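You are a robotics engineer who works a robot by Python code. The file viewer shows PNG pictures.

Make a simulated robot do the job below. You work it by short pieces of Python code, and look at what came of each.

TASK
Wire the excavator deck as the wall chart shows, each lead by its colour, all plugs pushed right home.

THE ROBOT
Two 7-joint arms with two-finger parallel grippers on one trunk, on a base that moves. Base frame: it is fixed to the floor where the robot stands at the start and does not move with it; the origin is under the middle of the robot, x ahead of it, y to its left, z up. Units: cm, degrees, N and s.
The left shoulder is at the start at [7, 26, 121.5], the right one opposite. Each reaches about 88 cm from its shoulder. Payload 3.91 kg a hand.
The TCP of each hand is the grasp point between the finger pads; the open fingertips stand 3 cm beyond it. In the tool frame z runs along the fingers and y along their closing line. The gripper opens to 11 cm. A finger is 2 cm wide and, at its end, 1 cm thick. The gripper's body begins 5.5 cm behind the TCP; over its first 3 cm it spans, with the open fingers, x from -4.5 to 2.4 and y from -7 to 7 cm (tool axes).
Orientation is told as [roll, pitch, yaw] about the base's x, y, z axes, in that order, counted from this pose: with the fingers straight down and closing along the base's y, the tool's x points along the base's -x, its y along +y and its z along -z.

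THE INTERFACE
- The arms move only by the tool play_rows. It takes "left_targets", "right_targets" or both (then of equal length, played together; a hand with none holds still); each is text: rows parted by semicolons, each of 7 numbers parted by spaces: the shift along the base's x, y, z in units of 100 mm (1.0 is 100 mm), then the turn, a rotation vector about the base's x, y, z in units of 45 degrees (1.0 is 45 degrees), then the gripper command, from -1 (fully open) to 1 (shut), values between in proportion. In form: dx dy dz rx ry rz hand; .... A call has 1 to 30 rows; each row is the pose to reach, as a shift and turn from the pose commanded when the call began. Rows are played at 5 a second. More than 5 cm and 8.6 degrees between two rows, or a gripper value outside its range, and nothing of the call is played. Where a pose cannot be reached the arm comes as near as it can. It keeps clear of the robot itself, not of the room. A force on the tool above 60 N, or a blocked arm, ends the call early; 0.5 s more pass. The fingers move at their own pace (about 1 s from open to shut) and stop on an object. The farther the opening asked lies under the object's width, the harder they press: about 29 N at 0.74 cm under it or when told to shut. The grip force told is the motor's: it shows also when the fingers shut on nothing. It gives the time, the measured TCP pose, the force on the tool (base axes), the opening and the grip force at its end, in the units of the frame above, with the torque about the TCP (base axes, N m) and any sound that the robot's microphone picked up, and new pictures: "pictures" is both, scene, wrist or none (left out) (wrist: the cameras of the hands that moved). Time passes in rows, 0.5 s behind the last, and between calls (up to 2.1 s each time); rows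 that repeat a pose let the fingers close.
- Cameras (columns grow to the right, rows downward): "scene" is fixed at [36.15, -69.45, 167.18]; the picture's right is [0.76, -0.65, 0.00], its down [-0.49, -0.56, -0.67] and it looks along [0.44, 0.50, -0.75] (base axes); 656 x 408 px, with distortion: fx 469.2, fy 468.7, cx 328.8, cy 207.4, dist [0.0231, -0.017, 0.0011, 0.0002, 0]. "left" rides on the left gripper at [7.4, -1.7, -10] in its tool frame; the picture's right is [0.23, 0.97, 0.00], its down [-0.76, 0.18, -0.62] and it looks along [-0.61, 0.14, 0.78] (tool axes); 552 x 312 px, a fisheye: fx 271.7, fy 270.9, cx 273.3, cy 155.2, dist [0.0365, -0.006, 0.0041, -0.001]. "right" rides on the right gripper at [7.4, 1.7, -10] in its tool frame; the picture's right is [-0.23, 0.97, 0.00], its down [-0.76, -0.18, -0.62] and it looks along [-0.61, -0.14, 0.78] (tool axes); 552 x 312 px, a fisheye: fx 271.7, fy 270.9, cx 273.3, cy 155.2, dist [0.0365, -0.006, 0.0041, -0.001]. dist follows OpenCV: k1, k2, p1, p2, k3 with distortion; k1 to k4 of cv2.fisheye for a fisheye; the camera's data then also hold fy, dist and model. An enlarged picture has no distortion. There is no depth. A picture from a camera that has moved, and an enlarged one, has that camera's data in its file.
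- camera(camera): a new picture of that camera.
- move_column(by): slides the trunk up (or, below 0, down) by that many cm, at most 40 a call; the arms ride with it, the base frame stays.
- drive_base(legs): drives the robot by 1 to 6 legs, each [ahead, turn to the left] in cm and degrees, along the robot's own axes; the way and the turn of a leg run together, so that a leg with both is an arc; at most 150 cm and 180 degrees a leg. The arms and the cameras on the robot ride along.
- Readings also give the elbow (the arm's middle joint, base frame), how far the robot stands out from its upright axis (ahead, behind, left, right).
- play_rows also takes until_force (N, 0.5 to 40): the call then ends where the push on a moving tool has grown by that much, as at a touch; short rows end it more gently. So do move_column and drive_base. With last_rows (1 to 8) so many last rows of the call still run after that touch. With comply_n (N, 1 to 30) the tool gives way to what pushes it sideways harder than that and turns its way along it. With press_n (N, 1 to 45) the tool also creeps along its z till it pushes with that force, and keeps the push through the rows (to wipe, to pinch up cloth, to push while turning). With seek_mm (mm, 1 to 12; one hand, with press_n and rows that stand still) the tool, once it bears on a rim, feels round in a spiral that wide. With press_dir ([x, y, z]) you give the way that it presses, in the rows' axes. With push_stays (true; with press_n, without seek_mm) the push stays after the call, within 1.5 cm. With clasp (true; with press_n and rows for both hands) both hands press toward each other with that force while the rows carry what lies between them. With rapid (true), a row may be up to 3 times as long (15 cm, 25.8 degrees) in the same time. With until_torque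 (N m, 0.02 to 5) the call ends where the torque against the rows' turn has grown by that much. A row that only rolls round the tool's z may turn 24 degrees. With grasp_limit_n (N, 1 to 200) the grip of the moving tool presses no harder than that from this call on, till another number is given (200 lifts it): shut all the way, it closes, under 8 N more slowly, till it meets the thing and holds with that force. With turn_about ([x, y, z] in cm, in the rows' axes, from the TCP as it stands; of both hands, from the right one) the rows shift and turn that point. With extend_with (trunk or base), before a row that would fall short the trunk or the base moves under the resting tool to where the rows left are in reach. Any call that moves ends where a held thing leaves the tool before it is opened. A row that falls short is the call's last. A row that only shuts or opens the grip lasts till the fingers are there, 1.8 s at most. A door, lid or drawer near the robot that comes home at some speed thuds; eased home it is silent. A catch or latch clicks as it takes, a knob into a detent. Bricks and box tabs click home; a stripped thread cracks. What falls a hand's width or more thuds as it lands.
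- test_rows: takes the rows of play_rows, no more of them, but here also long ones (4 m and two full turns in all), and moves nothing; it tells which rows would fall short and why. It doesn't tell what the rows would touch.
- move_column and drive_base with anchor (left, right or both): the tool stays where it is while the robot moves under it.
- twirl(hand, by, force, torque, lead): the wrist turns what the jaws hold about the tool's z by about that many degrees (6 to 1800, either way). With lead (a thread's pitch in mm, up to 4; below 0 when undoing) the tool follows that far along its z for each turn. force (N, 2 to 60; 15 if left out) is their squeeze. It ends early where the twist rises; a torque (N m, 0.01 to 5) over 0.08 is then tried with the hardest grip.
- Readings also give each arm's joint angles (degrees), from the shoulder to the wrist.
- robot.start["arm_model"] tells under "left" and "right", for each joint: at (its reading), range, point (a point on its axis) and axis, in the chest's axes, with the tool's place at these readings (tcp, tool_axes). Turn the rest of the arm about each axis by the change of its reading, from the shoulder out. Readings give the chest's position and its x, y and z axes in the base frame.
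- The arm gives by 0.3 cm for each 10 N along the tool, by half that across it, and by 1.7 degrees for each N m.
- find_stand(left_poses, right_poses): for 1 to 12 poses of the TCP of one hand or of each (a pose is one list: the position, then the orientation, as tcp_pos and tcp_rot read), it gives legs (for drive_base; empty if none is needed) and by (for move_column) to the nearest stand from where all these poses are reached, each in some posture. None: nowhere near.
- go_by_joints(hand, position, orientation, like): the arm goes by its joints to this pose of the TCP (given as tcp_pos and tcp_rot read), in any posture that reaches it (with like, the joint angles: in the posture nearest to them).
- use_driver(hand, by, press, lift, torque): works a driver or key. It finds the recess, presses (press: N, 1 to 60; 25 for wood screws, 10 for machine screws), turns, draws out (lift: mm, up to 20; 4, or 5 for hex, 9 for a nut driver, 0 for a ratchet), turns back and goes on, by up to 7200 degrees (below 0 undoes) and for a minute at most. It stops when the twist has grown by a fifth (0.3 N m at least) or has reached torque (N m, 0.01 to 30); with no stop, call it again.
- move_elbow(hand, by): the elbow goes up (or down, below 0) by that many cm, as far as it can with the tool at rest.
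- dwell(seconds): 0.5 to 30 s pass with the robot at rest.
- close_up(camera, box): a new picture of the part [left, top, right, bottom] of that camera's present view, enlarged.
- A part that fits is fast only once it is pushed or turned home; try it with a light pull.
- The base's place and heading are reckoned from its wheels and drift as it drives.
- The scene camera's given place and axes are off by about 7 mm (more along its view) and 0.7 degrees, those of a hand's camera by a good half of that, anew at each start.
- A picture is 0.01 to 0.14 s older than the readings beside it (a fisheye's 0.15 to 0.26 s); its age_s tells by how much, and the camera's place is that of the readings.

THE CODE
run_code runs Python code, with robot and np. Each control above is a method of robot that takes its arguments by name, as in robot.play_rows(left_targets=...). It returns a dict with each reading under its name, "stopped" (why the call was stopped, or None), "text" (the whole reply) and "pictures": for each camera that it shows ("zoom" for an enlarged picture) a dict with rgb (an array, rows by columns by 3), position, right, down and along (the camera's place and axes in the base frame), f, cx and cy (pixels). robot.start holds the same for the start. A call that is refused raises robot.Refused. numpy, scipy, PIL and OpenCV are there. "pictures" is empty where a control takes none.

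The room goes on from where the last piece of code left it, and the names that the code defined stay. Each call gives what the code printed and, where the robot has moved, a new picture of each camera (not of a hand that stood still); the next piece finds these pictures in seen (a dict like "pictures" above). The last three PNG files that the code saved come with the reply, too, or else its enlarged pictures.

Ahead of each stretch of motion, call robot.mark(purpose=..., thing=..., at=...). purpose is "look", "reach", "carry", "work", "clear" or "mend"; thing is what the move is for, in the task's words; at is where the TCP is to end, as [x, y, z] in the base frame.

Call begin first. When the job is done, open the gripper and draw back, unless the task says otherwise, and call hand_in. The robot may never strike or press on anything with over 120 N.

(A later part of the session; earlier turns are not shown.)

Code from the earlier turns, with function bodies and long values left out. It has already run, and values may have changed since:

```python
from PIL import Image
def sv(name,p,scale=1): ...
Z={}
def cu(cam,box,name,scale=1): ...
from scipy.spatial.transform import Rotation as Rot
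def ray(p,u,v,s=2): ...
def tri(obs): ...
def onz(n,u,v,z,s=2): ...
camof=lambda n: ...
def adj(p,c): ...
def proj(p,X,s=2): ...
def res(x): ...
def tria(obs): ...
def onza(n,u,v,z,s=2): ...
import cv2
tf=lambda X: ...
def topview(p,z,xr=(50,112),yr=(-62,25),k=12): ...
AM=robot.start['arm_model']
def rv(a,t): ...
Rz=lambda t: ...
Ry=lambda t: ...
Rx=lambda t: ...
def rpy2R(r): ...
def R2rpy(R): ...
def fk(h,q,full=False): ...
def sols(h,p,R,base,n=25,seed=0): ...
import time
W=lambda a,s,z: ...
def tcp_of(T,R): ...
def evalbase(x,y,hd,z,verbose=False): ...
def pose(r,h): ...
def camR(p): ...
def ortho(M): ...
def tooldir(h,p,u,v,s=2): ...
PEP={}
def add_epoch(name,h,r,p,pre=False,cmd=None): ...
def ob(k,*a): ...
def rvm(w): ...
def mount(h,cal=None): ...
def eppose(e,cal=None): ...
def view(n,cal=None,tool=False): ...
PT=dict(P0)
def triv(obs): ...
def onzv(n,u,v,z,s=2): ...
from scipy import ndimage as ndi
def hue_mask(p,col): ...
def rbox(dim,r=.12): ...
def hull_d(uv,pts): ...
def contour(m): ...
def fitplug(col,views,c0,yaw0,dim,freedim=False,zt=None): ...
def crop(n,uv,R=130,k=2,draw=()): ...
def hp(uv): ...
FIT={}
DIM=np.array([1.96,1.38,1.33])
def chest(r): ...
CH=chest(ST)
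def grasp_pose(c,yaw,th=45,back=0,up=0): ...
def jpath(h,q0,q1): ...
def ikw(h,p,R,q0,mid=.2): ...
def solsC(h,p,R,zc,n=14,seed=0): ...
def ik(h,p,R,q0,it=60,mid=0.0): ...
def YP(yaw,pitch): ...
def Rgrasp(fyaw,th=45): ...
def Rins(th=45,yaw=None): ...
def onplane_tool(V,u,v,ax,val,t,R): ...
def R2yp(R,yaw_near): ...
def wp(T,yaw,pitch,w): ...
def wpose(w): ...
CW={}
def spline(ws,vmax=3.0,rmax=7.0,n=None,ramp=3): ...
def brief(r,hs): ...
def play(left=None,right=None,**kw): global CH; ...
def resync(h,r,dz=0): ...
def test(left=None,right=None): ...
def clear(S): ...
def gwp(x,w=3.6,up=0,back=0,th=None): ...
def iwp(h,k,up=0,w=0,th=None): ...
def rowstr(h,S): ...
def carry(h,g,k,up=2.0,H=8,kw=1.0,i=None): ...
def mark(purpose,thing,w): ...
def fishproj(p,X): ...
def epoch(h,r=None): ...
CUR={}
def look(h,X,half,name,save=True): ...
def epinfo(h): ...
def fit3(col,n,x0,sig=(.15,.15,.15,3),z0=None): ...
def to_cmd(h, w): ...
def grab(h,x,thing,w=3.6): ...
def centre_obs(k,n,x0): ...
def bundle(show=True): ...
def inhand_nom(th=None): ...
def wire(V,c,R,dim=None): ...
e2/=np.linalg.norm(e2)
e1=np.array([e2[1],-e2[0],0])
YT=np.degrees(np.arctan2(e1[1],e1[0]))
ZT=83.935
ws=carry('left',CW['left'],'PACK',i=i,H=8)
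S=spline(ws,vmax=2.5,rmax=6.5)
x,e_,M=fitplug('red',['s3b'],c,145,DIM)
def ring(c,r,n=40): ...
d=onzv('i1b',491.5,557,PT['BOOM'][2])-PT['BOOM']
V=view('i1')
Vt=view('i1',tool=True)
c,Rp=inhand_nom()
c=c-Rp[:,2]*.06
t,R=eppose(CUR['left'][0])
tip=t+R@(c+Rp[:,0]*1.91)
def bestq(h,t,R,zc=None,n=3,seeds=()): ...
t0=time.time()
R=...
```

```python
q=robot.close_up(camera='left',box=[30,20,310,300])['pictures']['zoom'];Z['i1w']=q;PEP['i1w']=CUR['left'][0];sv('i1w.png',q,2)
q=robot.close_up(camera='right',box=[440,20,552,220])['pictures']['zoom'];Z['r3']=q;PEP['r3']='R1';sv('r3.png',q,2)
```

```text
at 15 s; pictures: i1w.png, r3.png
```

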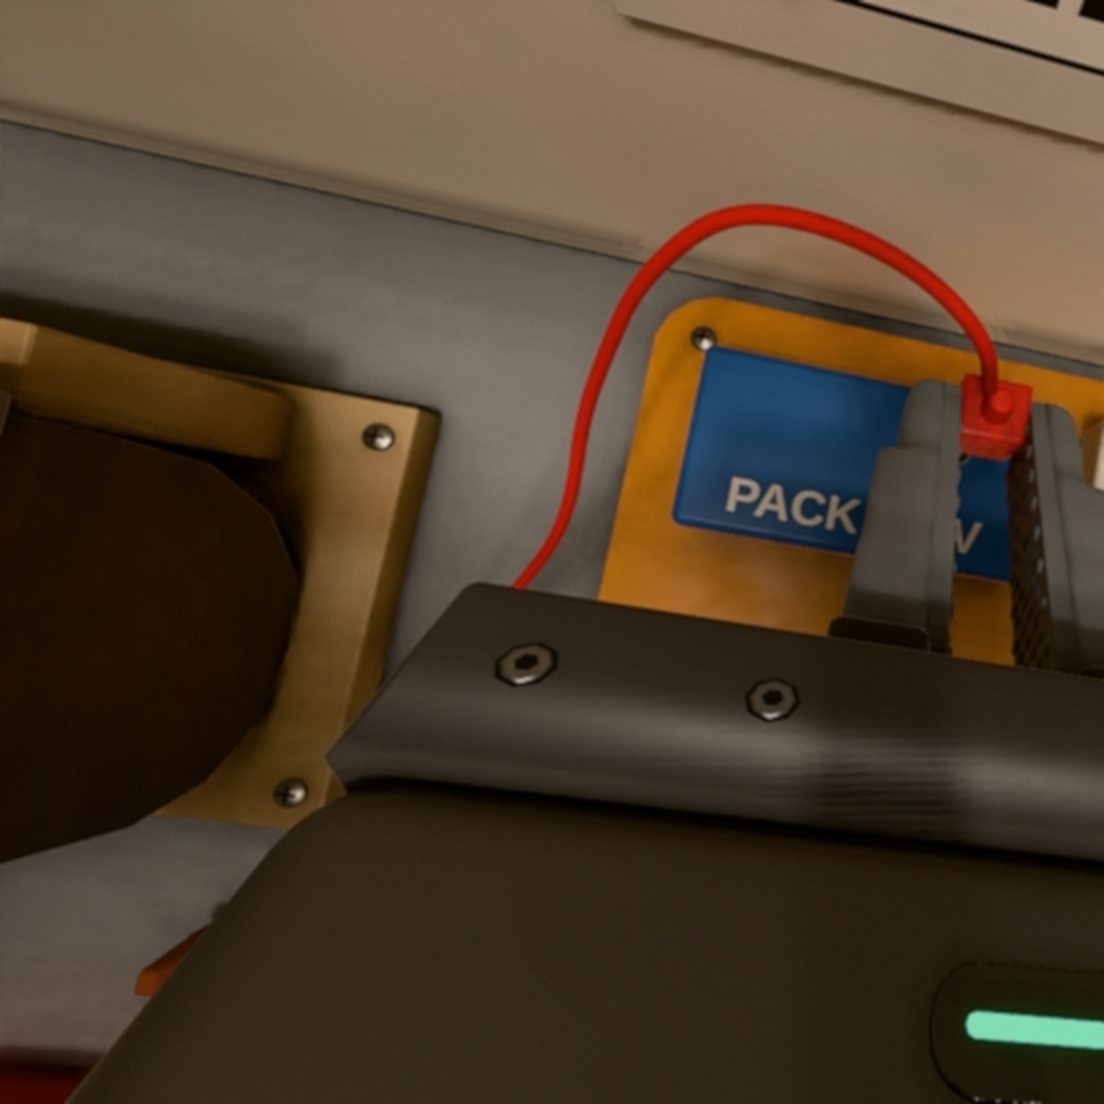

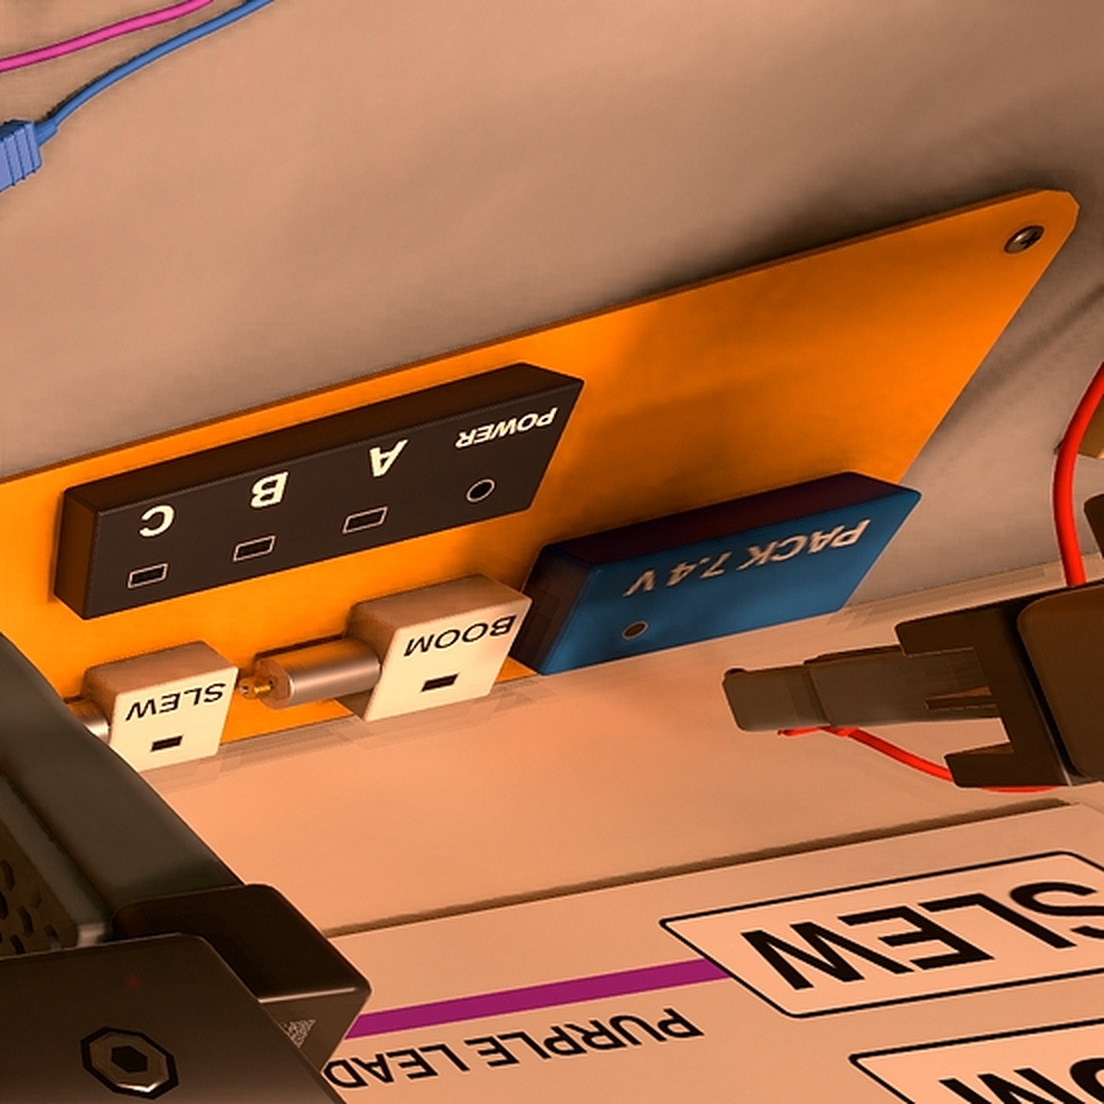

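```python
RT=np.array([e1,e2,[0,0,1]])  # world->table
def cable_shape(col,kA,kB,n='s_all',N=11):
    # centre line in table coords from plug kA's rear to kB's rear
    m=hue_mask(Z[n],col);vv,uu=np.nonzero(m);V=view(n)
    d=V['along']+np.outer(((uu+.5)/2-.5-V['cx'])/V['f'],V['right'])+np.outer(((vv+.5)/2-.5-V['cy'])/V['f'],V['down'])
    P=(V['position']+d*((ZT+.3-V['position'][2])/d[:,2])[:,None])@RT.T
    rear=lambda k:tf(np.r_[FIT[k][:2],ZT+.665]-Rz(FIT[k][2])[:,0]*.98)
    A,B=rear(kA),rear(kB);lo,hi=sorted([A[1],B[1]])
    P=P[(P[:,0]>62.3)&(P[:,0]<82)&(P[:,1]>lo+1.5)&(P[:,1]<hi-1.5)]
    if col=='red':P=P[P[:,0]>76.5]
    ss=np.arange(lo+2,hi-1.5,.5);pts=[[np.median(P[np.abs(P[:,1]-s)<.3,0]),s] for s in ss if (np.abs(P[:,1]-s)<.3).any()]
    pts=np.array(sorted(pts+[A[:2].tolist(),B[:2].tolist()],key=lambda p:abs(p[1]-A[1])))
    pts[1:-1,0]=ndi.gaussian_filter1d(pts[1:-1,0],1,mode='nearest')
    L=np.r_[0,np.cumsum(np.linalg.norm(np.diff(pts,axis=0),axis=1))];u=np.linspace(0,L[-1],N+1)
    return np.c_[np.interp(u,L,pts[:,0]),np.interp(u,L,pts[:,1]),np.full(N+1,ZT+.665)],L[-1]
FIT0={k:v.copy() for k,v in FIT.items()}
SH={}
for c in('red','blue','purple','green'):
    SH[c],L=cable_shape(c,c[0]+'R',c[0]+'L');print(c,round(L,1),SH[c][:,:2].round(1).tolist())
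def skew(v):
    K=np.zeros(v.shape[:-1]+(3,3));K[...,0,1]=-v[...,2];K[...,0,2]=v[...,1];K[...,1,0]=v[...,2];K[...,1,2]=-v[...,0];K[...,2,0]=-v[...,1];K[...,2,1]=v[...,0];return K
# boxes in table coords: a0,a1,s0,s1,top
BOX=np.array([[83.7,100.2,-34.2,11.3,ZT+.4],[84.6,89.2,-18.7,-3.9,86.97],[93.2,98.1,-.2,9.0,86.97],[93.5,98.1,-6.8,-2.3,86.96],[93.5,98.1,-17,-12.4,86.96],[93.5,98.1,-27.2,-22.6,86.96],[94.7,96.9,-11,-6.8,86.7],[94.7,96.9,-21,-17,86.7],[94.7,96.9,-31.3,-27.2,86.7],[65.2,75.2,16.1,28.5,86.3],[82.8,95,17.3,37,ZT+1],[100.6,120,-60,60,150]])
class Rod:
    def __init__(s,pts,yawA,yawB,ell=9,mp=1.3,mu=.6,kt=.7,rest=1.0):
        # frames: x runs from plug A to plug B. weight of cable = 1 per cm
        N=len(pts)-1;d=np.diff(pts,axis=0);s.l=np.linalg.norm(d,axis=1);s.N=N
        yw=np.r_[yawA+180,np.degrees(np.arctan2(d[:,1],d[:,0])),yawB];dy=(np.diff(yw)+180)%360-180
        s.r=np.c_[np.zeros((N+1,2)),np.radians(dy)];s.r0=s.r*rest;s.k=np.tile(np.array([kt,1,1])*ell**3/s.l.mean(),(N+1,1))
        s.mp=mp*33;s.mu=mu;s.p0=pts[0].copy();s.R0=Rz(yawA+180);s.box=BOX.copy();s.endpose=None
        s.loc=[(j,np.array([f*s.l[j],0,0])) for j in range(N) for f in(1/3,2/3,1)]+[(N,np.array([x,y,z])) for x in(0,1.96) for y in(-.69,.69) for z in(-.665,.665)]+[(N,np.array([2.9,0,0]))]
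        s.bi=np.array([a for a,b in s.loc]);s.bl=np.array([b for a,b in s.loc]);s.w=np.r_[np.repeat(s.l/3,3),np.full(8,s.mp/8),0];s.rad=np.r_[np.full(3*N,.16),np.zeros(8),.2]
        s.X=s.fk()[0];s.fn=np.zeros(len(s.X));s.mask=(s.bi[:,None]>=np.arange(N+1)[None])
    def fk(s):
        Q=Rot.from_rotvec(s.r).as_matrix();Rs=np.empty((s.N+1,3,3));P=np.empty((s.N+1,3));R=s.R0;p=s.p0
        for j in range(s.N+1):
            P[j]=p;R=R@Q[j];Rs[j]=R
            if j<s.N:p=p+R[:,0]*s.l[j]
        s.P=P;s.Rs=Rs;return P[s.bi]+np.einsum('nij,nj->ni',Rs[s.bi],s.bl),P,Rs
    def contacts(s,X):
        on=(X[:,0]>61.7)&(X[:,1]>-36.3)
        I=list(np.nonzero(on&(X[:,2]<ZT+s.rad)&(X[:,2]>ZT-1))[0]);n=[[0,0,1]]*len(I);d=list(ZT+s.rad[I]-X[I,2])
        B=s.box;D=np.stack([X[:,None,0]-B[:,0],B[:,1]-X[:,None,0],X[:,None,1]-B[:,2],B[:,3]-X[:,None,1],B[:,4]-X[:,None,2]],-1)+s.rad[:,None,None]
        for i,b in zip(*np.nonzero(D.min(-1)>0)):
            k=D[i,b].argmin();I.append(i);d.append(D[i,b,k]);n.append([[-1,0,0],[1,0,0],[0,-1,0],[0,1,0],[0,0,1]][k])
        return np.array(I,int),np.array(n,float).reshape(-1,3),np.array(d)
    def step(s,p0,R0,it=14):
        Xp=s.X.copy();s.p0=p0;s.R0=R0;kc=600
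        for _ in range(it):
            X,P,Rs=s.fk();J=-skew(X[:,None]-P[None])@Rs[None]*s.mask[...,None,None];J=J.transpose(0,2,1,3).reshape(len(X),3,-1)
            g=(s.k*(s.r-s.r0)).ravel()+s.w@J[:,2];H=np.diag(s.k.ravel()*1.15)
            I,n,d=s.contacts(X);fn=np.zeros(len(X))
            if len(I):
                Jn=np.einsum('ni,nij->nj',n,J[I]);g-=kc*d@Jn;H+=kc*Jn.T@Jn;np.add.at(fn,I,np.minimum(kc*d,1.2*s.mp)*n[:,2])
            s.fn=.6*s.fn+.4*fn;dx=(X-Xp)[:,:2];wt=s.mu*s.fn/np.sqrt((dx**2).sum(1)+.02**2)
            Jt=J[:,:2].reshape(-1,J.shape[2]);ww=np.repeat(wt,2);g+=(ww*dx.ravel())@Jt;H+=(Jt.T*ww)@Jt
            Ja=J.reshape(-1,J.shape[2]);H+=.25*Ja.T@Ja
            dq=-np.linalg.solve(H,g);mx=np.abs(Ja@dq).max();dq*=min(1,.5/max(mx,1e-9))
            s.r=(Rot.from_rotvec(s.r)*Rot.from_rotvec(dq.reshape(-1,3))).as_rotvec()
        s.X=s.fk()[0]
    def free(s):
        R=s.Rs[-1];return s.P[-1]+R[:,0]*.98,np.degrees(np.arctan2(R[1,0],R[0,0])),np.degrees(np.arctan2(R[2,1],R[2,2]))
def held(w,th=None):
    t,R=wpose(w);c,Rp=inhand_nom(th);Rw=RT@R@Rp;return RT@(t+R@c)-Rw[:,0]*.98,Rw@Rz(180)
def dense(S,k=3):
    S=np.array(S);u=np.linspace(0,len(S)-1,(len(S)-1)*k+1);return np.array([np.interp(u,np.arange(len(S)),S[:,j]) for j in range(6)]).T
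def mkrod(c,end,**kw):
    a,b=(c[0]+'R',c[0]+'L') if end=='R' else (c[0]+'L',c[0]+'R')
    rd=Rod(SH[c] if end=='R' else SH[c][::-1],FIT0[a][2]-YT,FIT0[b][2]-YT,**kw)
    for _ in range(4):rd.step(rd.p0,rd.R0)
    return rd
def runrod(rd,S,k=3,th=None):
    tr=[]
    for w in dense(S,k):rd.step(*held(w,th));tr.append(rd.X.copy())
    for _ in range(4):rd.step(*held(S[-1],th));tr.append(rd.X.copy())
    return np.array(tr)
S1=np.vstack([ws[0],S]);t0=time.time();RES={}
for ell in(7,10,14):
  for mp in(.7,1.5):
    rd=mkrod('red','R',ell=ell,mp=mp);runrod(rd,S1);RES[ell,mp]=rd;f=rd.free();print(ell,mp,f[0],round(f[1]),round(f[2]),'top',rd.X[:,2].max().round(1))
print(time.time()-t0)
```

```text
red 33.0 [[78.9, -23.7], [78.7, -20.7], [78.7, -17.7], [78.7, -14.7], [78.6, -11.7], [78.6, -8.7], [78.6, -5.7], [78.5, -2.7], [78.5, 0.3], [78.4, 3.3], [78.4, 6.3], [78.4, 9.3]]
blue 33.6 [[72.1, -20.8], [71.2, -17.9], [70.7, -14.9], [69.9, -12.0], [68.3, -9.4], [66.5, -6.9], [65.8, -4.0], [66.0, -1.0], [66.1, 2.1], [65.0, 4.9], [64.8, 7.9], [64.7, 11.0]]
purple 47.6 [[70.0, -26.5], [74.3, -25.6], [78.5, -24.6], [75.8, -23.0], [71.5, -22.3], [70.1, -18.9], [69.6, -14.7], [68.4, -10.6], [68.9, -6.4], [69.4, -2.1], [68.4, 2.1], [68.1, 6.4]]
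green 44.0 [[64.8, -29.8], [64.8, -25.8], [66.9, -22.9], [70.8, -22.1], [70.2, -20.3], [66.3, -19.5], [64.3, -16.4], [64.1, -12.4], [65.1, -8.6], [65.5, -4.6], [64.6, -0.7], [64.6, 3.2]]
7 0.7 [77.98 10.77 84.59] 100 0 top 94.1
7 1.5 [78.15 10.37 84.58] 91 -1 top 94.2
10 0.7 [77.03 14.74 84.59] -169 -1 top 95.8
10 1.5 [76.92 11.97 84.57] -164 0 top 95.9
14 0.7 [77.42 19.92 85.57] 137 -136 top 99.0
14 1.5 [77.49 15.14 85.57] -169 -88 top 99.8
4.608089208602905
at 15 s; pictures: none, as the robot has not moved
```

```python
def hsv_mask(p,col,smin=110):
    im=cv2.resize(np.asarray(p['rgb']),None,fx=2,fy=2,interpolation=cv2.INTER_CUBIC);h,s,v=cv2.split(cv2.cvtColor(im,cv2.COLOR_RGB2HSV).astype(int))
    lo,hi={'red':(-8,6),'green':(50,80),'blue':(98,118),'purple':(132,160)}[col]
    if col=='red':h=(h+90)%180-90
    return (h>=lo)&(h<=hi)&(s>smin)&(v>50)
_hm=hue_mask
hue_mask=hsv_mask
for c in('red','blue','purple','green'):
    SH[c],L=cable_shape(c,c[0]+'R',c[0]+'L');print(c,round(L,1),SH[c][:,:2].round(1).tolist())
hue_mask=_hm
OBSC={'i1w':[(985,340),(920,275),(840,232),(760,213),(700,230),(640,285),(600,370),(578,460),(560,530),(520,585)],
      's3':[(1160,210),(1140,145),(1100,123),(1050,140),(1015,168),(780,335),(680,363),(600,402),(530,435),(470,447)]}
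def cost(rd):
    X=np.vstack([rd.P[0],rd.X[:33]]);u=np.linspace(0,33,300);X=np.array([np.interp(u,np.arange(34),X[:,j]) for j in range(3)]).T@RT;e=[]
    for n,pts in OBSC.items():
        V=view(n);uv=proj(V,X);dep=(X-V['position'])@V['along']
        for p in pts:
            d=np.linalg.norm(uv-p,axis=1)*dep/V['f']/2;e.append(d.min())
    return np.sqrt(np.mean(np.square(e)))
t0=time.time();RES={}
for rest in(1,0):
 for ell in(9,10.5,12):
  for mp,mu in((.5,.4),(.5,.8),(1,.4),(1,.8),(2,.4)):
    rd=mkrod('red','R',ell=ell,mp=mp,mu=mu,rest=rest);runrod(rd,S1,2);RES[rest,ell,mp,mu]=rd;f=rd.free();print(rest,ell,mp,mu,f[0].round(1),round(f[1])%360,round(f[2]),'top',rd.X[:,2].max().round(1),'fit',round(cost(rd),2))
print(time.time()-t0)
```

```text
red 33.4 [[78.9, -23.7], [78.8, -20.7], [79.3, -17.7], [79.2, -14.7], [78.7, -11.7], [78.3, -8.7], [78.0, -5.7], [78.6, -2.7], [79.3, 0.3], [79.0, 3.3], [78.3, 6.2], [78.4, 9.3]]
blue 33.5 [[72.1, -20.8], [71.2, -17.9], [70.7, -14.9], [69.9, -12.0], [68.3, -9.4], [66.5, -7.0], [65.8, -4.1], [66.0, -1.0], [66.1, 2.0], [65.5, 5.0], [64.8, 7.9], [64.7, 11.0]]
purple 33.3 [[70.0, -26.5], [69.7, -23.6], [70.0, -20.6], [70.1, -17.5], [69.5, -14.6], [68.7, -11.7], [68.2, -8.7], [68.2, -5.7], [68.2, -2.7], [68.2, 0.3], [68.1, 3.3], [68.1, 6.4]]
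green 33.7 [[64.8, -29.8], [64.6, -26.7], [65.2, -23.7], [65.3, -20.7], [64.7, -17.7], [63.9, -14.7], [64.3, -11.7], [65.1, -8.7], [65.6, -5.8], [65.0, -2.8], [64.7, 0.3], [64.6, 3.2]]
1 9 0.5 0.4 [77.3 16.5 84.6] 180 0 top 95.5 fit 1.54
1 9 0.5 0.8 [77.2  9.  84.6] 204 0 top 95.6 fit 1.57
1 9 1 0.4 [76.4 11.7 84.6] 194 0 top 95.6 fit 1.36
1 9 1 0.8 [77.  10.5 84.6] 119 -2 top 95.5 fit 3.28
1 9 2 0.4 [77.2 10.8 84.6] 190 0 top 95.6 fit 1.4
1 10.5 0.5 0.4 [77.3 17.1 84.6] 184 -1 top 96.5 fit 2.15
1 10.5 0.5 0.8 [77.2 15.4 84.6] 191 -1 top 96.6 fit 1.99
1 10.5 1 0.4 [77.3 16.2 84.6] 186 -1 top 96.6 fit 2.02
1 10.5 1 0.8 [77.5 10.9 84.6] 203 0 top 96.7 fit 1.68
1 10.5 2 0.4 [76.7 14.2 84.6] 190 -1 top 96.6 fit 1.77
1 12 0.5 0.4 [76.9 20.2 85.1] 160 -101 top 98.5 fit 3.28
1 12 0.5 0.8 [77.  15.8 85.2] 192 -66 top 98.8 fit 2.83
1 12 1 0.4 [77.1 15.4 85.2] 193 -52 top 98.8 fit 2.75
1 12 1 0.8 [76.6 14.2 85.2] 200 -28 top 98.6 fit 2.6
1 12 2 0.4 [77.4 15.6 84.7] 194 -3 top 97.5 fit 2.31
0 9 0.5 0.4 [77.3 16.6 84.6] 182 -1 top 95.0 fit 1.65
0 9 0.5 0.8 [76.5 10.4 84.6] 198 0 top 95.1 fit 1.58
0 9 1 0.4 [76.  13.7 84.6] 188 0 top 95.1 fit 1.48
0 9 1 0.8 [77.2 10.9 84.6] 130 -1 top 95.2 fit 2.82
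0 9 2 0.4 [77.  11.5 84.6] 187 0 top 95.2 fit 1.48
0 10.5 0.5 0.4 [77.3 18.  84.6] 183 -1 top 96.1 fit 2.26
0 10.5 0.5 0.8 [76.8 14.4 84.6] 196 -1 top 96.2 fit 1.91
0 10.5 1 0.4 [77.3 16.6 84.6] 187 -1 top 96.1 fit 2.1
0 10.5 1 0.8 [77.1 11.6 84.6] 201 0 top 96.2 fit 1.75
0 10.5 2 0.4 [76.7 15.  84.6] 189 -1 top 96.2 fit 1.89
0 12 0.5 0.4 [77.  20.5 85.1] 166 -91 top 98.0 fit 3.36
0 12 0.5 0.8 [76.8 15.9 85.2] 193 -63 top 98.5 fit 2.92
0 12 1 0.4 [76.9 15.9 85.2] 192 -65 top 98.5 fit 2.87
0 12 1 0.8 [77.  15.1 84.9] 202 -5 top 97.7 fit 2.59
0 12 2 0.4 [77.6 15.9 84.7] 195 -2 top 97.0 fit 2.32
18.95332646369934
at 15 s; pictures: none, as the robot has not moved
```

```python
t0=time.time();out=[]
for ell in(7,8,9):
  for mp,mu in((.4,.2),(.4,.4),(.8,.2),(1.5,.2),(1.5,.1)):
   for kt in(.15,.7):
    rd=mkrod('red','R',ell=ell,mp=mp,mu=mu,kt=kt);runrod(rd,S1,2);f=rd.free();RES[ell,mp,mu,kt]=rd;out.append((round(cost(rd),2),(ell,mp,mu,kt),f[0].round(1),round(f[1])%360,round(f[2])))
for o in sorted(out,key=lambda o:o[0])[:12]:print(o)
rd=RES[min(out,key=lambda o:o[0])[1]];X=np.vstack([rd.P[0],rd.X[:33]])@RT;print(rd.P.round(1))
for n in OBSC:
    im=cv2.resize(np.asarray(Z[n]['rgb']),None,fx=2,fy=2);uv=proj(view(n),X);cv2.polylines(im,[uv.astype(np.int32)],False,(255,255,0),2);Image.fromarray(im).save('o_'+n+'.png')
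```

```text
(np.float64(0.99), (8, 0.4, 0.4, 0.7), array([76.9, 14.8, 84.6]), 178, 0)
(np.float64(1.0), (8, 1.5, 0.2, 0.7), array([77.2, 16.7, 84.6]), 166, 0)
(np.float64(1.06), (7, 0.8, 0.2, 0.7), array([77.1, 15.5, 84.6]), 155, 0)
(np.float64(1.09), (7, 1.5, 0.1, 0.7), array([77.2, 18. , 84.6]), 160, 0)
(np.float64(1.12), (7, 0.4, 0.2, 0.15), array([76.9, 18. , 84.6]), 144, 0)
(np.float64(1.13), (7, 0.4, 0.2, 0.7), array([76.9, 18.6, 84.6]), 143, 0)
(np.float64(1.15), (7, 1.5, 0.1, 0.15), array([77.3, 16.1, 84.6]), 174, 0)
(np.float64(1.15), (8, 1.5, 0.2, 0.15), array([76.4, 14.5, 84.6]), 179, 0)
(np.float64(1.2), (8, 0.4, 0.2, 0.7), array([77.2, 18.3, 84.6]), 164, -1)
(np.float64(1.2), (8, 0.8, 0.2, 0.7), array([77.3, 17.5, 84.6]), 169, 0)
(np.float64(1.22), (8, 1.5, 0.1, 0.7), array([77.3, 17.9, 84.6]), 168, 0)
(np.float64(1.25), (8, 0.4, 0.2, 0.15), array([77.3, 18.1, 84.6]), 167, 0)
[[96.   2.  92.8]
 [96.3  4.5 94.5]
 [96.6  7.5 94.7]
 [96.4 10.1 93.1]
 [95.6 11.7 90.6]
 [94.2 12.7 88.1]
 [92.2 13.4 86. ]
 [89.7 14.6 84.7]
 [86.9 15.6 84.2]
 [83.9 15.3 84.1]
 [80.9 14.7 84.3]
 [77.9 14.8 84.6]]
at 15 s; pictures: o_i1w.png, o_s3.png
```

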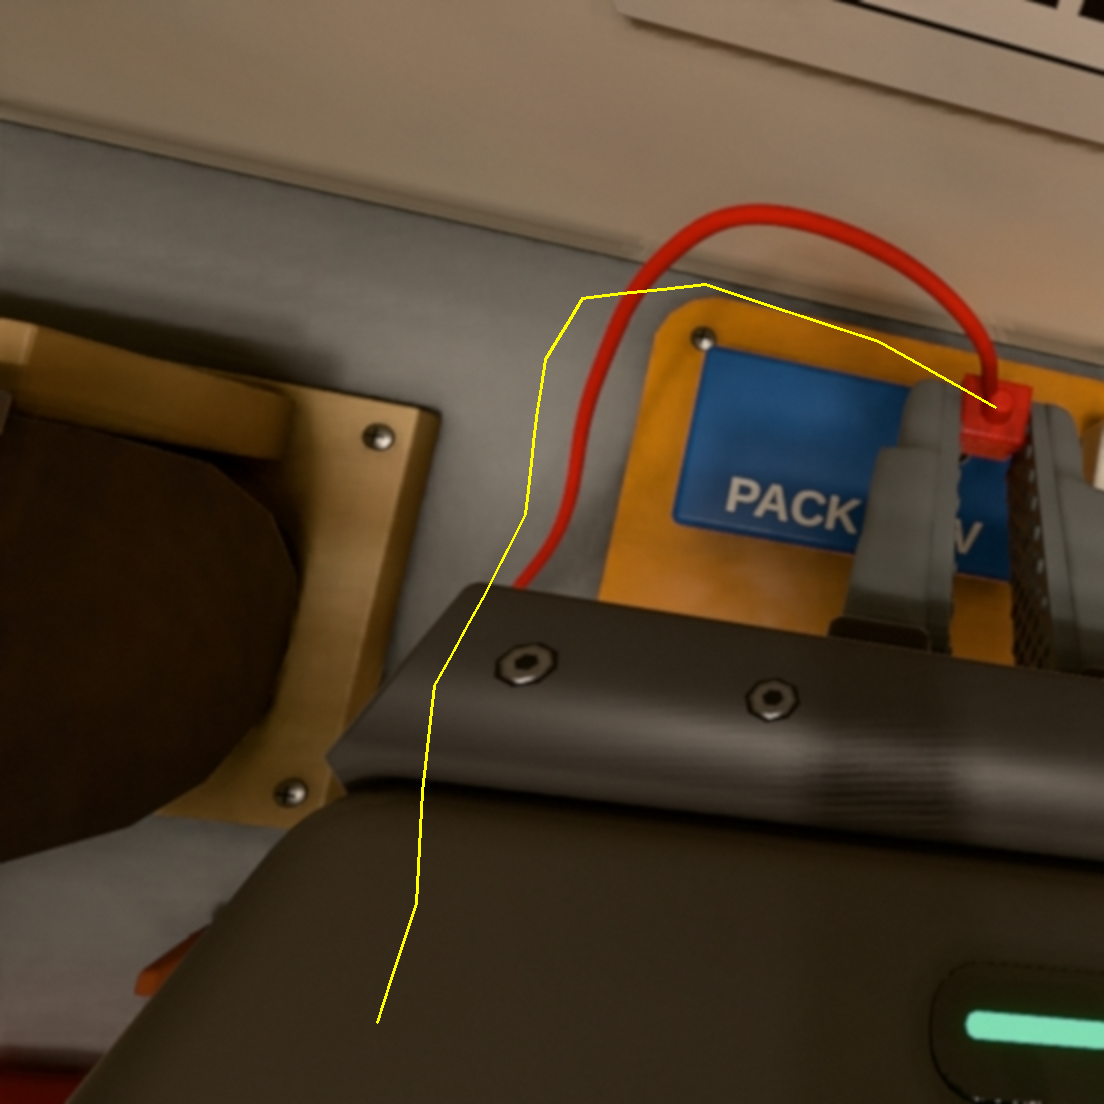

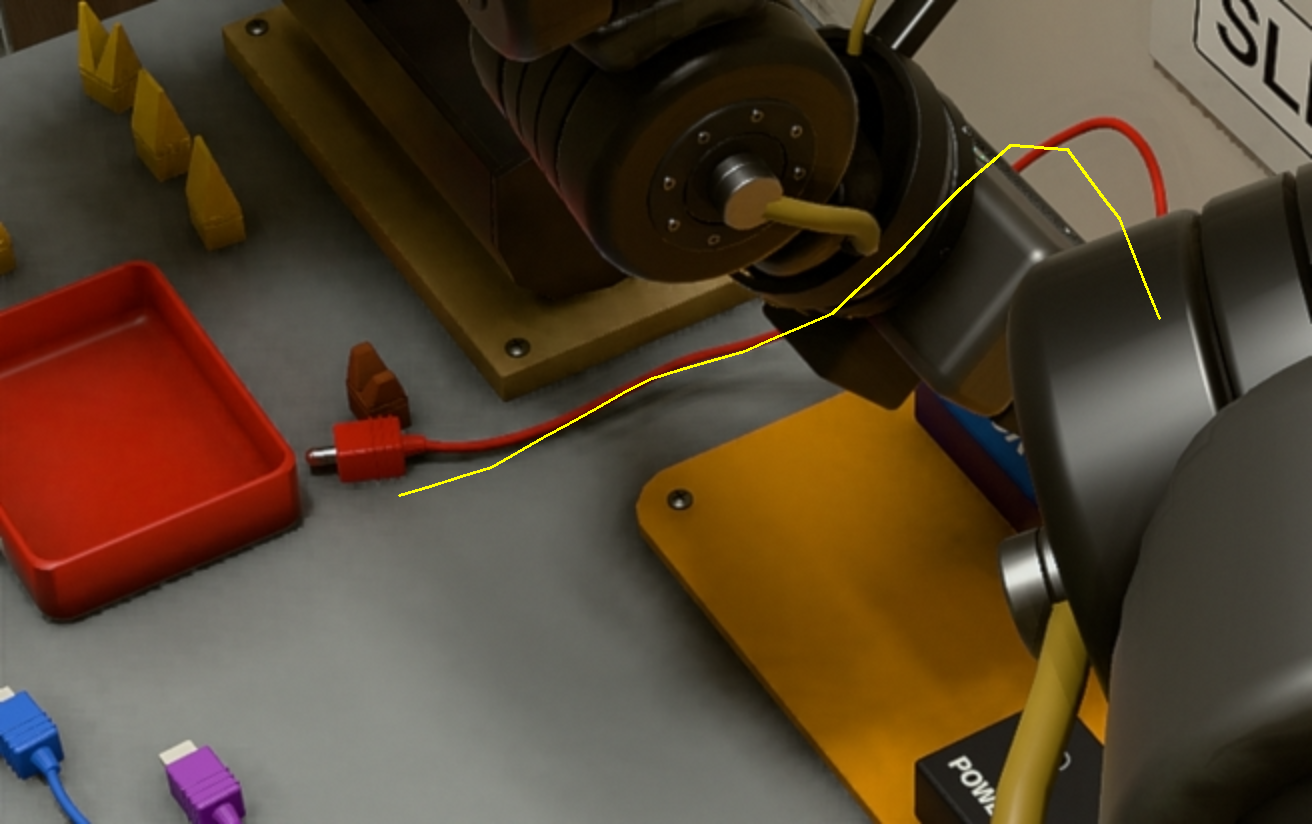

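```python
import copy
_mk=mkrod
def mkrod(c,end,ke=2.,**kw):
    a,b=(c[0]+'R',c[0]+'L') if end=='R' else (c[0]+'L',c[0]+'R')
    rd=Rod(SH[c] if end=='R' else SH[c][::-1],FIT0[a][2]-YT,FIT0[b][2]-YT,**kw);rd.k[0]*=ke;rd.k[-1]*=ke
    for _ in range(4):rd.step(rd.p0,rd.R0)
    return rd
out=[];RES={}
for ell in(6.3,7,7.7,8.4):
  for mp,mu in((.4,.2),(.4,.4),(.8,.2),(.8,.3),(1.5,.2),(1.5,.1)):
    rd=mkrod('red','R',ell=ell,mp=mp,mu=mu);runrod(rd,S1,2);f=rd.free();RES[ell,mp,mu]=rd;out.append((round(cost(rd),2),(ell,mp,mu),f[0].round(1),round(f[1])%360,round(f[2])))
for o in sorted(out,key=lambda o:o[0])[:14]:print(o)
```

```text
(np.float64(0.88), (7, 1.5, 0.1), array([77.3, 16.6, 84.6]), 166, 0)
(np.float64(0.9), (7, 0.4, 0.2), array([77.2, 17. , 84.6]), 162, 0)
(np.float64(0.93), (7.7, 0.4, 0.4), array([77.2, 15.3, 84.7]), 175, 0)
(np.float64(0.94), (7.7, 1.5, 0.2), array([77.1, 14.9, 84.6]), 175, 0)
(np.float64(0.97), (7.7, 0.8, 0.2), array([77.3, 16. , 84.6]), 174, 0)
(np.float64(1.02), (7.7, 0.4, 0.2), array([77.3, 16.9, 84.7]), 170, 0)
(np.float64(1.02), (7.7, 1.5, 0.1), array([77.3, 16.9, 84.6]), 170, 0)
(np.float64(1.12), (6.3, 1.5, 0.1), array([77.2, 15.8, 84.6]), 159, 0)
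(np.float64(1.18), (8.4, 0.8, 0.3), array([77.2, 15.2, 84.6]), 179, 0)
(np.float64(1.19), (7.7, 0.8, 0.3), array([76.2, 12.5, 84.6]), 185, 0)
(np.float64(1.2), (8.4, 1.5, 0.2), array([77.3, 15.9, 84.6]), 175, 0)
(np.float64(1.24), (7, 0.8, 0.2), array([75.8, 14.1, 84.6]), 174, 0)
(np.float64(1.25), (8.4, 0.8, 0.2), array([77.3, 16.1, 84.6]), 176, 0)
(np.float64(1.26), (8.4, 0.4, 0.4), array([77.3, 16.3, 84.6]), 175, 0)
at 15 s; pictures: none, as the robot has not moved
```

```python
ENS=[(7,1.5,.1),(7,.4,.2),(7.7,.4,.4),(7.7,1.5,.2)]
TOOTH=[np.array([79.25,18.8]),tf(np.array([63.0,-31.9,0]))[:2]]
print('tooth2',tria if 0 else triv([('s_pr',362,187),('r_pr',875,430)]),tf(triv([('s_pr',362,187),('r_pr',875,430)])[0]),tf(onzv('s_pr',359,286,ZT)),tf(onzv('s_pr',419,244,ZT)),tf(onzv('s_pr',322,245,ZT)))
TOOTH[1]=tf(triv([('s_pr',362,187),('r_pr',875,430)])[0])[:2]
def toothgap(tr):
    out=[]
    for T in TOOTH:
        d=np.linalg.norm(tr[...,:2]-T,axis=-1)-1.0;dz=tr[...,2]-(ZT+2.6)
        out.append(round(float(np.where(dz>0,np.hypot(np.maximum(d,0),dz),d).min()),1))
    return out
def report(name,rods,S):
    res=[]
    for rd in rods:
        rd=copy.deepcopy(rd);tr=runrod(rd,S,2);f=rd.free();res.append(rd);print('  ',name,'free',f[0].round(1),'yaw',round(f[1]),'roll',round(f[2]),'tooth gap',toothgap(tr),'min a',tr[...,0].min().round(1),'min s',tr[...,1].min().round(1))
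    return res
def twp(a,s,z,like):w=like.copy();w[:3]=W(a,s,z);return w
RED=[RES[k] for k in ENS];cw=CW['left'].copy()
ip=iwp('left','PACK',0);iP=iwp('left','POWER',0)
_=report('PACK',RED,spline([cw,ip],vmax=1))
A1=report('POWER direct',RED,spline([cw,twp(92,-2,93,cw),iP+[0,0,5,0,0,0],iP],vmax=1.5))
A2=report('POWER via right',RED,spline([cw,twp(94,-8,93,cw),twp(92,-16,93,cw),twp(86,-14,93,cw),iP+[0,0,5,0,0,0],iP],vmax=1.5))
print(A1[0].P.round(1))
```

```text
tooth2 (array([ 62.78, -31.93,  86.46]), array([0.01, 0.01])) [ 67.38 -20.53  86.46] [ 66.78 -21.23  83.94] [ 68.36 -21.04  83.94] [ 66.59 -19.97  83.94]
   PACK free [77.3 16.6 84.6] yaw 177 roll 0 tooth gap [0.8, 36.0] min a 75.4 min s 2.5
   PACK free [77.3 16.9 84.6] yaw 172 roll -1 tooth gap [0.6, 36.0] min a 75.4 min s 2.5
   PACK free [77.1 15.2 84.6] yaw -180 roll -1 tooth gap [2.1, 35.1] min a 75.2 min s 2.5
   PACK free [77.  14.9 84.6] yaw -177 roll 0 tooth gap [2.4, 34.8] min a 75.1 min s 2.5
   POWER direct free [77.3 16.9 84.6] yaw 151 roll 0 tooth gap [1.0, 24.6] min a 75.4 min s -5.4
   POWER direct free [77.4 17.4 84.6] yaw 147 roll 0 tooth gap [0.5, 24.6] min a 75.4 min s -5.4
   POWER direct free [77.2 15.6 84.6] yaw 156 roll 0 tooth gap [2.0, 24.6] min a 75.3 min s -5.5
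   POWER direct free [77.1 15.2 84.6] yaw 159 roll 0 tooth gap [2.5, 24.6] min a 75.1 min s -5.5
   POWER via right free [80.  13.1 84.6] yaw 168 roll 0 tooth gap [0.8, 22.7] min a 75.4 min s -13.8
   POWER via right free [79.7 12.3 84.6] yaw 163 roll 0 tooth gap [0.3, 22.7] min a 75.4 min s -13.8
   POWER via right free [78.1 13.4 84.6] yaw 153 roll 0 tooth gap [1.5, 22.5] min a 75.3 min s -13.9
   POWER via right free [78.6 12.5 84.6] yaw 161 roll 0 tooth gap [2.3, 22.7] min a 75.2 min s -13.8
[[87.5 -5.9 88.9]
 [88.3 -4.5 91.5]
 [89.7 -2.  92.5]
 [90.7  0.7 91.5]
 [90.7  2.9 89.5]
 [90.1  5.  87.3]
 [89.   7.2 85.6]
 [87.8  9.8 84.6]
 [86.3 12.4 84.2]
 [83.6 13.9 84.1]
 [80.8 14.9 84.3]
 [78.1 16.4 84.6]]
at 15 s; pictures: none, as the robot has not moved
```

```python
for nm,pts in{'right10':[(96,-12,93),(96,-12,93)],'right16':[(96,-18,93),(96,-18,93)],'up':[(96,0,112),(96,0,112)],'front-right':[(88,-16,93),(88,-16,93)]}.items():
    Sx=spline([cw]+[twp(*p,cw) for p in pts]+[twp(*pts[-1],cw),ip+[0,0,4,0,0,0],ip],vmax=1.5);print(nm,[tf(Sx[np.argmax(np.linalg.norm(Sx[:,:3]-cw[:3],axis=1)),:3]).round(1)])
    _=report(nm,RED,Sx)
for th in(25,30,35):
  for h,(a,s_),yaws in(('right',(76,13),(140,160,180,200)),('left',(76,13),(160,180,200)),('left',(69,-28),(-140,-160,-180))):
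    out=[]
    for yw in yaws:
        y=yw if h=='right' or yw<0 else yw-360
        R=YP(y+YT,-th);m,q=bestq(h,W(a,s_,84.8)-3*R[:,2],R,None,1,[[89,2,-120,88,-12,-1,92-(abs(y)-90)],[70,0,-90,80,-50,-50,0]]);out.append((yw,round(m),q.round().tolist()))
    print(th,h,a,s_,out)
  for h,k in(('right','POWER'),('left','POWER'),('left','B'),('left','C')):
    t,R=wpose(iwp(h,k,0,th=th));m,q=bestq(h,t,R,None,1,[[103,6,-126,97,-58,-34,5],[60,0,-90,80,-20,-70,-80]]);print('   ins',h,k,round(m),q.round(),tf(CH[1]@fk(h,q,True)[2][3]+CH[0]).round())
```

```text
right10 [array([ 96. , -11.6,  93. ])]
   right10 free [79.4 13.1 84.6] yaw -165 roll 0 tooth gap [0.8, 30.2] min a 75.4 min s -10.9
   right10 free [79.1 12.1 84.6] yaw -164 roll 0 tooth gap [0.4, 29.6] min a 75.4 min s -10.9
   right10 free [78.5 12.8 84.6] yaw -171 roll 0 tooth gap [1.7, 28.6] min a 75.3 min s -11.0
   right10 free [79.1 12.1 84.6] yaw -166 roll 0 tooth gap [2.4, 29.4] min a 75.2 min s -10.9
right16 [array([ 96. , -17.9,  93. ])]
   right16 free [78.6  9.1 84.6] yaw -152 roll 0 tooth gap [0.8, 27.0] min a 75.4 min s -17.2
   right16 free [78.4  6.5 84.6] yaw -147 roll 0 tooth gap [0.4, 26.3] min a 75.4 min s -17.2
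   right16 free [80.3  8.4 84.6] yaw -157 roll 0 tooth gap [1.7, 26.2] min a 75.3 min s -17.3
   right16 free [80.4  8.5 84.6] yaw -152 roll 0 tooth gap [2.3, 26.9] min a 75.2 min s -17.2
up [array([ 96. ,   0. , 111.7])]
   up free [81.9  9.6 84.6] yaw -138 roll -89 tooth gap [1.0, 30.5] min a 75.4 min s 0.7
   up free [85.1 12.6 84.6] yaw -153 roll 0 tooth gap [0.7, 33.4] min a 75.4 min s 0.6
   up free [87.6  7.3 85.1] yaw -135 roll 1 tooth gap [2.1, 30.9] min a 75.0 min s 0.5
   up free [84.3  9.  85. ] yaw -134 roll -88 tooth gap [2.5, 31.2] min a 75.1 min s 0.6
front-right [array([ 88. , -15.9,  93. ])]
   front-right free [79.2 11.9 84.6] yaw -161 roll 0 tooth gap [0.6, 22.1] min a 75.4 min s -15.2
   front-right free [79.  11.2 84.6] yaw -161 roll 0 tooth gap [0.2, 22.1] min a 75.4 min s -15.2
   front-right free [77.6 11.1 84.7] yaw -159 roll -89 tooth gap [1.3, 22.0] min a 75.3 min s -15.2
   front-right free [78.2 11.6 84.6] yaw -165 roll 0 tooth gap [2.1, 22.0] min a 75.2 min s -15.2
25 right 76 13 [(140, -1, [89.0, -23.0, -117.0, 53.0, -52.0, 36.0, 32.0]), (160, -4, [90.0, -23.0, -117.0, 53.0, -56.0, 41.0, 12.0]), (180, -7, [88.0, -23.0, -113.0, 53.0, -67.0, 37.0, -12.0]), (200, -9, [92.0, -23.0, -116.0, 61.0, -61.0, 32.0, -23.0])]
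25 left 76 13 [(160, 13, [97.0, 14.0, -125.0, 89.0, -71.0, 29.0, -35.0]), (180, 15, [95.0, 21.0, -121.0, 90.0, -69.0, 29.0, -19.0]), (200, 18, [93.0, 28.0, -115.0, 93.0, -66.0, 26.0, -1.0])]
25 left 69 -28 [(-140, 0, [84.0, -23.0, -105.0, 56.0, -62.0, 23.0, 38.0]), (-160, -3, [88.0, -23.0, -112.0, 58.0, -57.0, 31.0, 24.0]), (-180, -5, [76.0, -23.0, -85.0, 49.0, -84.0, 6.0, -12.0])]
   ins right POWER 25 [  68.    8. -104.  103.  -22.  -90.  -56.] [ 68. -35. 107.]
   ins left POWER 17 [ 62.  11. -97. 104. -24. -98. -57.] [ 72.  24. 104.]
   ins left B 18 [ 62.   1. -97.  93. -20. -97. -62.] [ 71.  17. 104.]
   ins left C 18 [ 62.  -5. -97.  86. -17. -96. -63.] [ 70.  13. 104.]
30 right 76 13 [(140, -1, [90.0, -23.0, -125.0, 52.0, -40.0, 45.0, 38.0]), (160, -4, [94.0, -23.0, -133.0, 58.0, -28.0, 51.0, 31.0]), (180, -7, [95.0, -23.0, -130.0, 60.0, -38.0, 51.0, 9.0]), (200, -10, [86.0, -23.0, -107.0, 51.0, -78.0, 32.0, -36.0])]
30 left 76 13 [(160, 12, [97.0, 10.0, -129.0, 82.0, -72.0, 36.0, -40.0]), (180, 14, [95.0, 18.0, -124.0, 84.0, -70.0, 36.0, -23.0]), (200, 17, [92.0, 27.0, -117.0, 88.0, -67.0, 33.0, -5.0])]
30 left 69 -28 [(-140, 2, [84.0, -21.0, -106.0, 56.0, -57.0, 28.0, 38.0]), (-160, -3, [90.0, -23.0, -121.0, 59.0, -44.0, 43.0, 31.0]), (-180, -6, [88.0, -23.0, -115.0, 56.0, -58.0, 41.0, 5.0])]
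   ins right POWER 26 [ 61.  10. -92. 103. -23. -89. -67.] [ 66. -36. 103.]
   ins left POWER 18 [ 57.  12. -87. 105. -23. -97. -67.] [ 70.  25. 101.]
   ins left B 19 [ 58.   2. -88.  93. -21. -96. -69.] [ 70.  17. 102.]
   ins left C 19 [ 58.  -4. -89.  87. -19. -95. -69.] [ 70.  14. 102.]
35 right 76 13 [(140, -1, [89.0, -23.0, -130.0, 50.0, -31.0, 53.0, 43.0]), (160, -4, [94.0, -23.0, -139.0, 55.0, -14.0, 58.0, 40.0]), (180, -8, [95.0, -23.0, -136.0, 58.0, -25.0, 60.0, 18.0]), (200, -11, [89.0, -23.0, -116.0, 53.0, -68.0, 43.0, -29.0])]
35 left 76 13 [(160, 10, [96.0, 6.0, -134.0, 75.0, -74.0, 44.0, -45.0]), (180, 13, [94.0, 14.0, -128.0, 77.0, -71.0, 44.0, -28.0]), (200, 17, [92.0, 25.0, -119.0, 82.0, -67.0, 40.0, -9.0])]
35 left 69 -28 [(-140, 4, [82.0, -19.0, -106.0, 55.0, -55.0, 31.0, 37.0]), (-160, -3, [91.0, -23.0, -128.0, 58.0, -31.0, 50.0, 38.0]), (-180, -6, [90.0, -23.0, -123.0, 57.0, -45.0, 51.0, 13.0])]
   ins right POWER 26 [ 52.  10. -77. 103. -28. -89. -77.] [ 64. -36.  99.]
   ins left POWER 19 [ 50.  12. -76. 105. -24. -96. -77.] [68. 25. 98.]
   ins left B 19 [ 53.   1. -79.  93. -23. -96. -76.] [69. 18. 99.]
   ins left C 19 [ 54.  -4. -80.  87. -22. -95. -75.] [ 68.  14. 100.]
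at 15 s; pictures: none, as the robot has not moved
```

```python
def step(s,p0,R0,it=14):
    Xp=s.X.copy();s.p0=p0;s.R0=R0;kc=600
    for _ in range(it):
        X,P,Rs=s.fk();J=-skew(X[:,None]-P[None])@Rs[None]*s.mask[...,None,None];J=J.transpose(0,2,1,3).reshape(len(X),3,-1)
        g=(s.k*(s.r-s.r0)).ravel()+s.w@J[:,2];H=np.diag(s.k.ravel()*1.15)
        I,n,d=s.contacts(X);fn=np.zeros(len(X))
        if len(I):
            Jn=np.einsum('ni,nij->nj',n,J[I]);g-=kc*d@Jn;H+=kc*Jn.T@Jn;np.add.at(fn,I,np.minimum(kc*d,1.2*s.mp)*n[:,2])
        if s.endpose is not None:
            c,Re=s.endpose;tg=c+(s.bl[-9:]-[.98,0,0])@Re.T;Je=J[-9:].reshape(27,-1);g+=400*(X[-9:]-tg).ravel()@Je;H+=400*Je.T@Je
        s.fn=.6*s.fn+.4*fn;dx=(X-Xp)[:,:2];wt=s.mu*s.fn/np.sqrt((dx**2).sum(1)+.02**2)
        Jt=J[:,:2].reshape(-1,J.shape[2]);ww=np.repeat(wt,2);g+=(ww*dx.ravel())@Jt;H+=(Jt.T*ww)@Jt
        Ja=J.reshape(-1,J.shape[2]);H+=.25*Ja.T@Ja
        dq=-np.linalg.solve(H,g);mx=np.abs(Ja@dq).max();dq*=min(1,.5/max(mx,1e-9))
        s.r=(Rot.from_rotvec(s.r)*Rot.from_rotvec(dq.reshape(-1,3))).as_rotvec()
    s.X=s.fk()[0]
Rod.step=step
def pin(rd,c,yaw):
    rd=copy.deepcopy(rd);rd.endpose=(np.r_[c[:2],ZT+.665],Rz(yaw))
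    for _ in range(6):rd.step(rd.p0,rd.R0)
    rd.endpose=None;return rd
TB=np.array([[78.55,79.9,17.95,19.6],[66.6,68.35,-21.2,-19.8]])
def toothgap(tr):
    P=tr[:,-9:];ex=[(P[:,i]*u+P[:,j]*(1-u))[:,None] for i,j in((0,4),(2,6),(1,5),(3,7)) for u in(.25,.5,.75)];Q=np.concatenate([tr]+ex,1);out=[]
    for b in TB:
        d=np.stack([np.maximum(b[0]-Q[...,0],Q[...,0]-b[1]),np.maximum(b[2]-Q[...,1],Q[...,1]-b[3]),Q[...,2]-(ZT+2.55)],-1)
        out.append(round(float(np.where(d.max(-1)>0,np.linalg.norm(np.maximum(d,0),axis=-1),d.max(-1)).min()),1))
    return out
RED2=[pin(r_,np.array([78,16.98]),157.6) for r_ in RED]
for nm,p in{'none':(96,2,92),'r8':(96,-6,93),'r12':(96,-10,93),'r8up6':(96,-6,99),'r5up9':(96,-3,102),'r12 wall':(97.5,-10,95)}.items():
    Sx=np.vstack([spline([cw,twp(*p,cw)],vmax=1.5),spline([twp(*p,cw),ip+[0,0,4,0,0,0],ip+[0,0,4,0,0,0],ip],vmax=1.5)])
    _=report(nm,RED2,Sx)
```

```text
none free [77.8 16.9 84.6] yaw 177 roll 0 tooth gap [0.4, 35.8] min a 75.8 min s 2.5
   none free [77.7 16.7 84.6] yaw 177 roll -1 tooth gap [0.5, 35.8] min a 75.7 min s 2.5
   none free [77.8 16.8 84.6] yaw 175 roll -1 tooth gap [0.5, 35.7] min a 75.9 min s 2.5
   none free [77.9 16.9 84.6] yaw 176 roll 0 tooth gap [0.5, 35.7] min a 75.9 min s 2.5
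   r8 free [78.3 16.4 84.6] yaw -180 roll 0 tooth gap [0.0, 32.3] min a 76.1 min s -5.3
   r8 free [78.5 15.8 84.6] yaw -179 roll -1 tooth gap [-0.1, 32.3] min a 76.1 min s -5.3
   r8 free [77.3 15.4 84.7] yaw -176 roll -89 tooth gap [0.0, 32.1] min a 75.4 min s -5.5
   r8 free [78.1 16.4 84.6] yaw 177 roll 0 tooth gap [0.3, 32.2] min a 76.1 min s -5.4
   r12 free [79.9 14.4 84.6] yaw -170 roll 0 tooth gap [0.1, 30.7] min a 76.1 min s -9.3
   r12 free [79.6 13.8 84.6] yaw -170 roll 0 tooth gap [0.0, 30.7] min a 76.1 min s -9.3
   r12 free [78.8 14.9 84.6] yaw -178 roll 0 tooth gap [0.0, 29.6] min a 76.1 min s -9.4
   r12 free [79.7 14.1 84.6] yaw -173 roll 0 tooth gap [0.3, 30.6] min a 76.1 min s -9.3
   r8up6 free [80.7 13.8 84.6] yaw -167 roll 0 tooth gap [0.3, 33.3] min a 76.1 min s -5.2
   r8up6 free [81.3 13.  84.6] yaw -166 roll 0 tooth gap [0.1, 33.8] min a 76.1 min s -5.2
   r8up6 free [79.1 14.4 84.6] yaw -176 roll 0 tooth gap [0.4, 31.8] min a 76.0 min s -5.4
   r8up6 free [80.2 14.  84.6] yaw -172 roll 0 tooth gap [0.5, 32.9] min a 76.1 min s -5.3
   r5up9 free [81.1 13.8 84.6] yaw -166 roll 0 tooth gap [0.4, 34.9] min a 76.1 min s -2.2
   r5up9 free [81.9 13.1 84.6] yaw -166 roll 0 tooth gap [0.2, 34.5] min a 76.1 min s -2.2
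   r5up9 free [79.  14.6 84.6] yaw -177 roll 0 tooth gap [0.5, 33.2] min a 75.8 min s -2.4
   r5up9 free [80.5 14.3 84.6] yaw -172 roll 0 tooth gap [0.5, 34.8] min a 76.1 min s -2.3
   r12 wall free [80.2 13.2 84.6] yaw -165 roll 0 tooth gap [0.2, 31.8] min a 76.1 min s -9.3
   r12 wall free [80.1 12.7 84.6] yaw -166 roll 0 tooth gap [0.1, 32.2] min a 76.1 min s -9.3
   r12 wall free [79.6 12.9 84.6] yaw -171 roll 0 tooth gap [0.2, 30.3] min a 76.1 min s -9.4
   r12 wall free [81.1 12.9 84.6] yaw -167 roll 0 tooth gap [0.4, 31.3] min a 76.1 min s -9.3
at 15 s; pictures: none, as the robot has not moved
```

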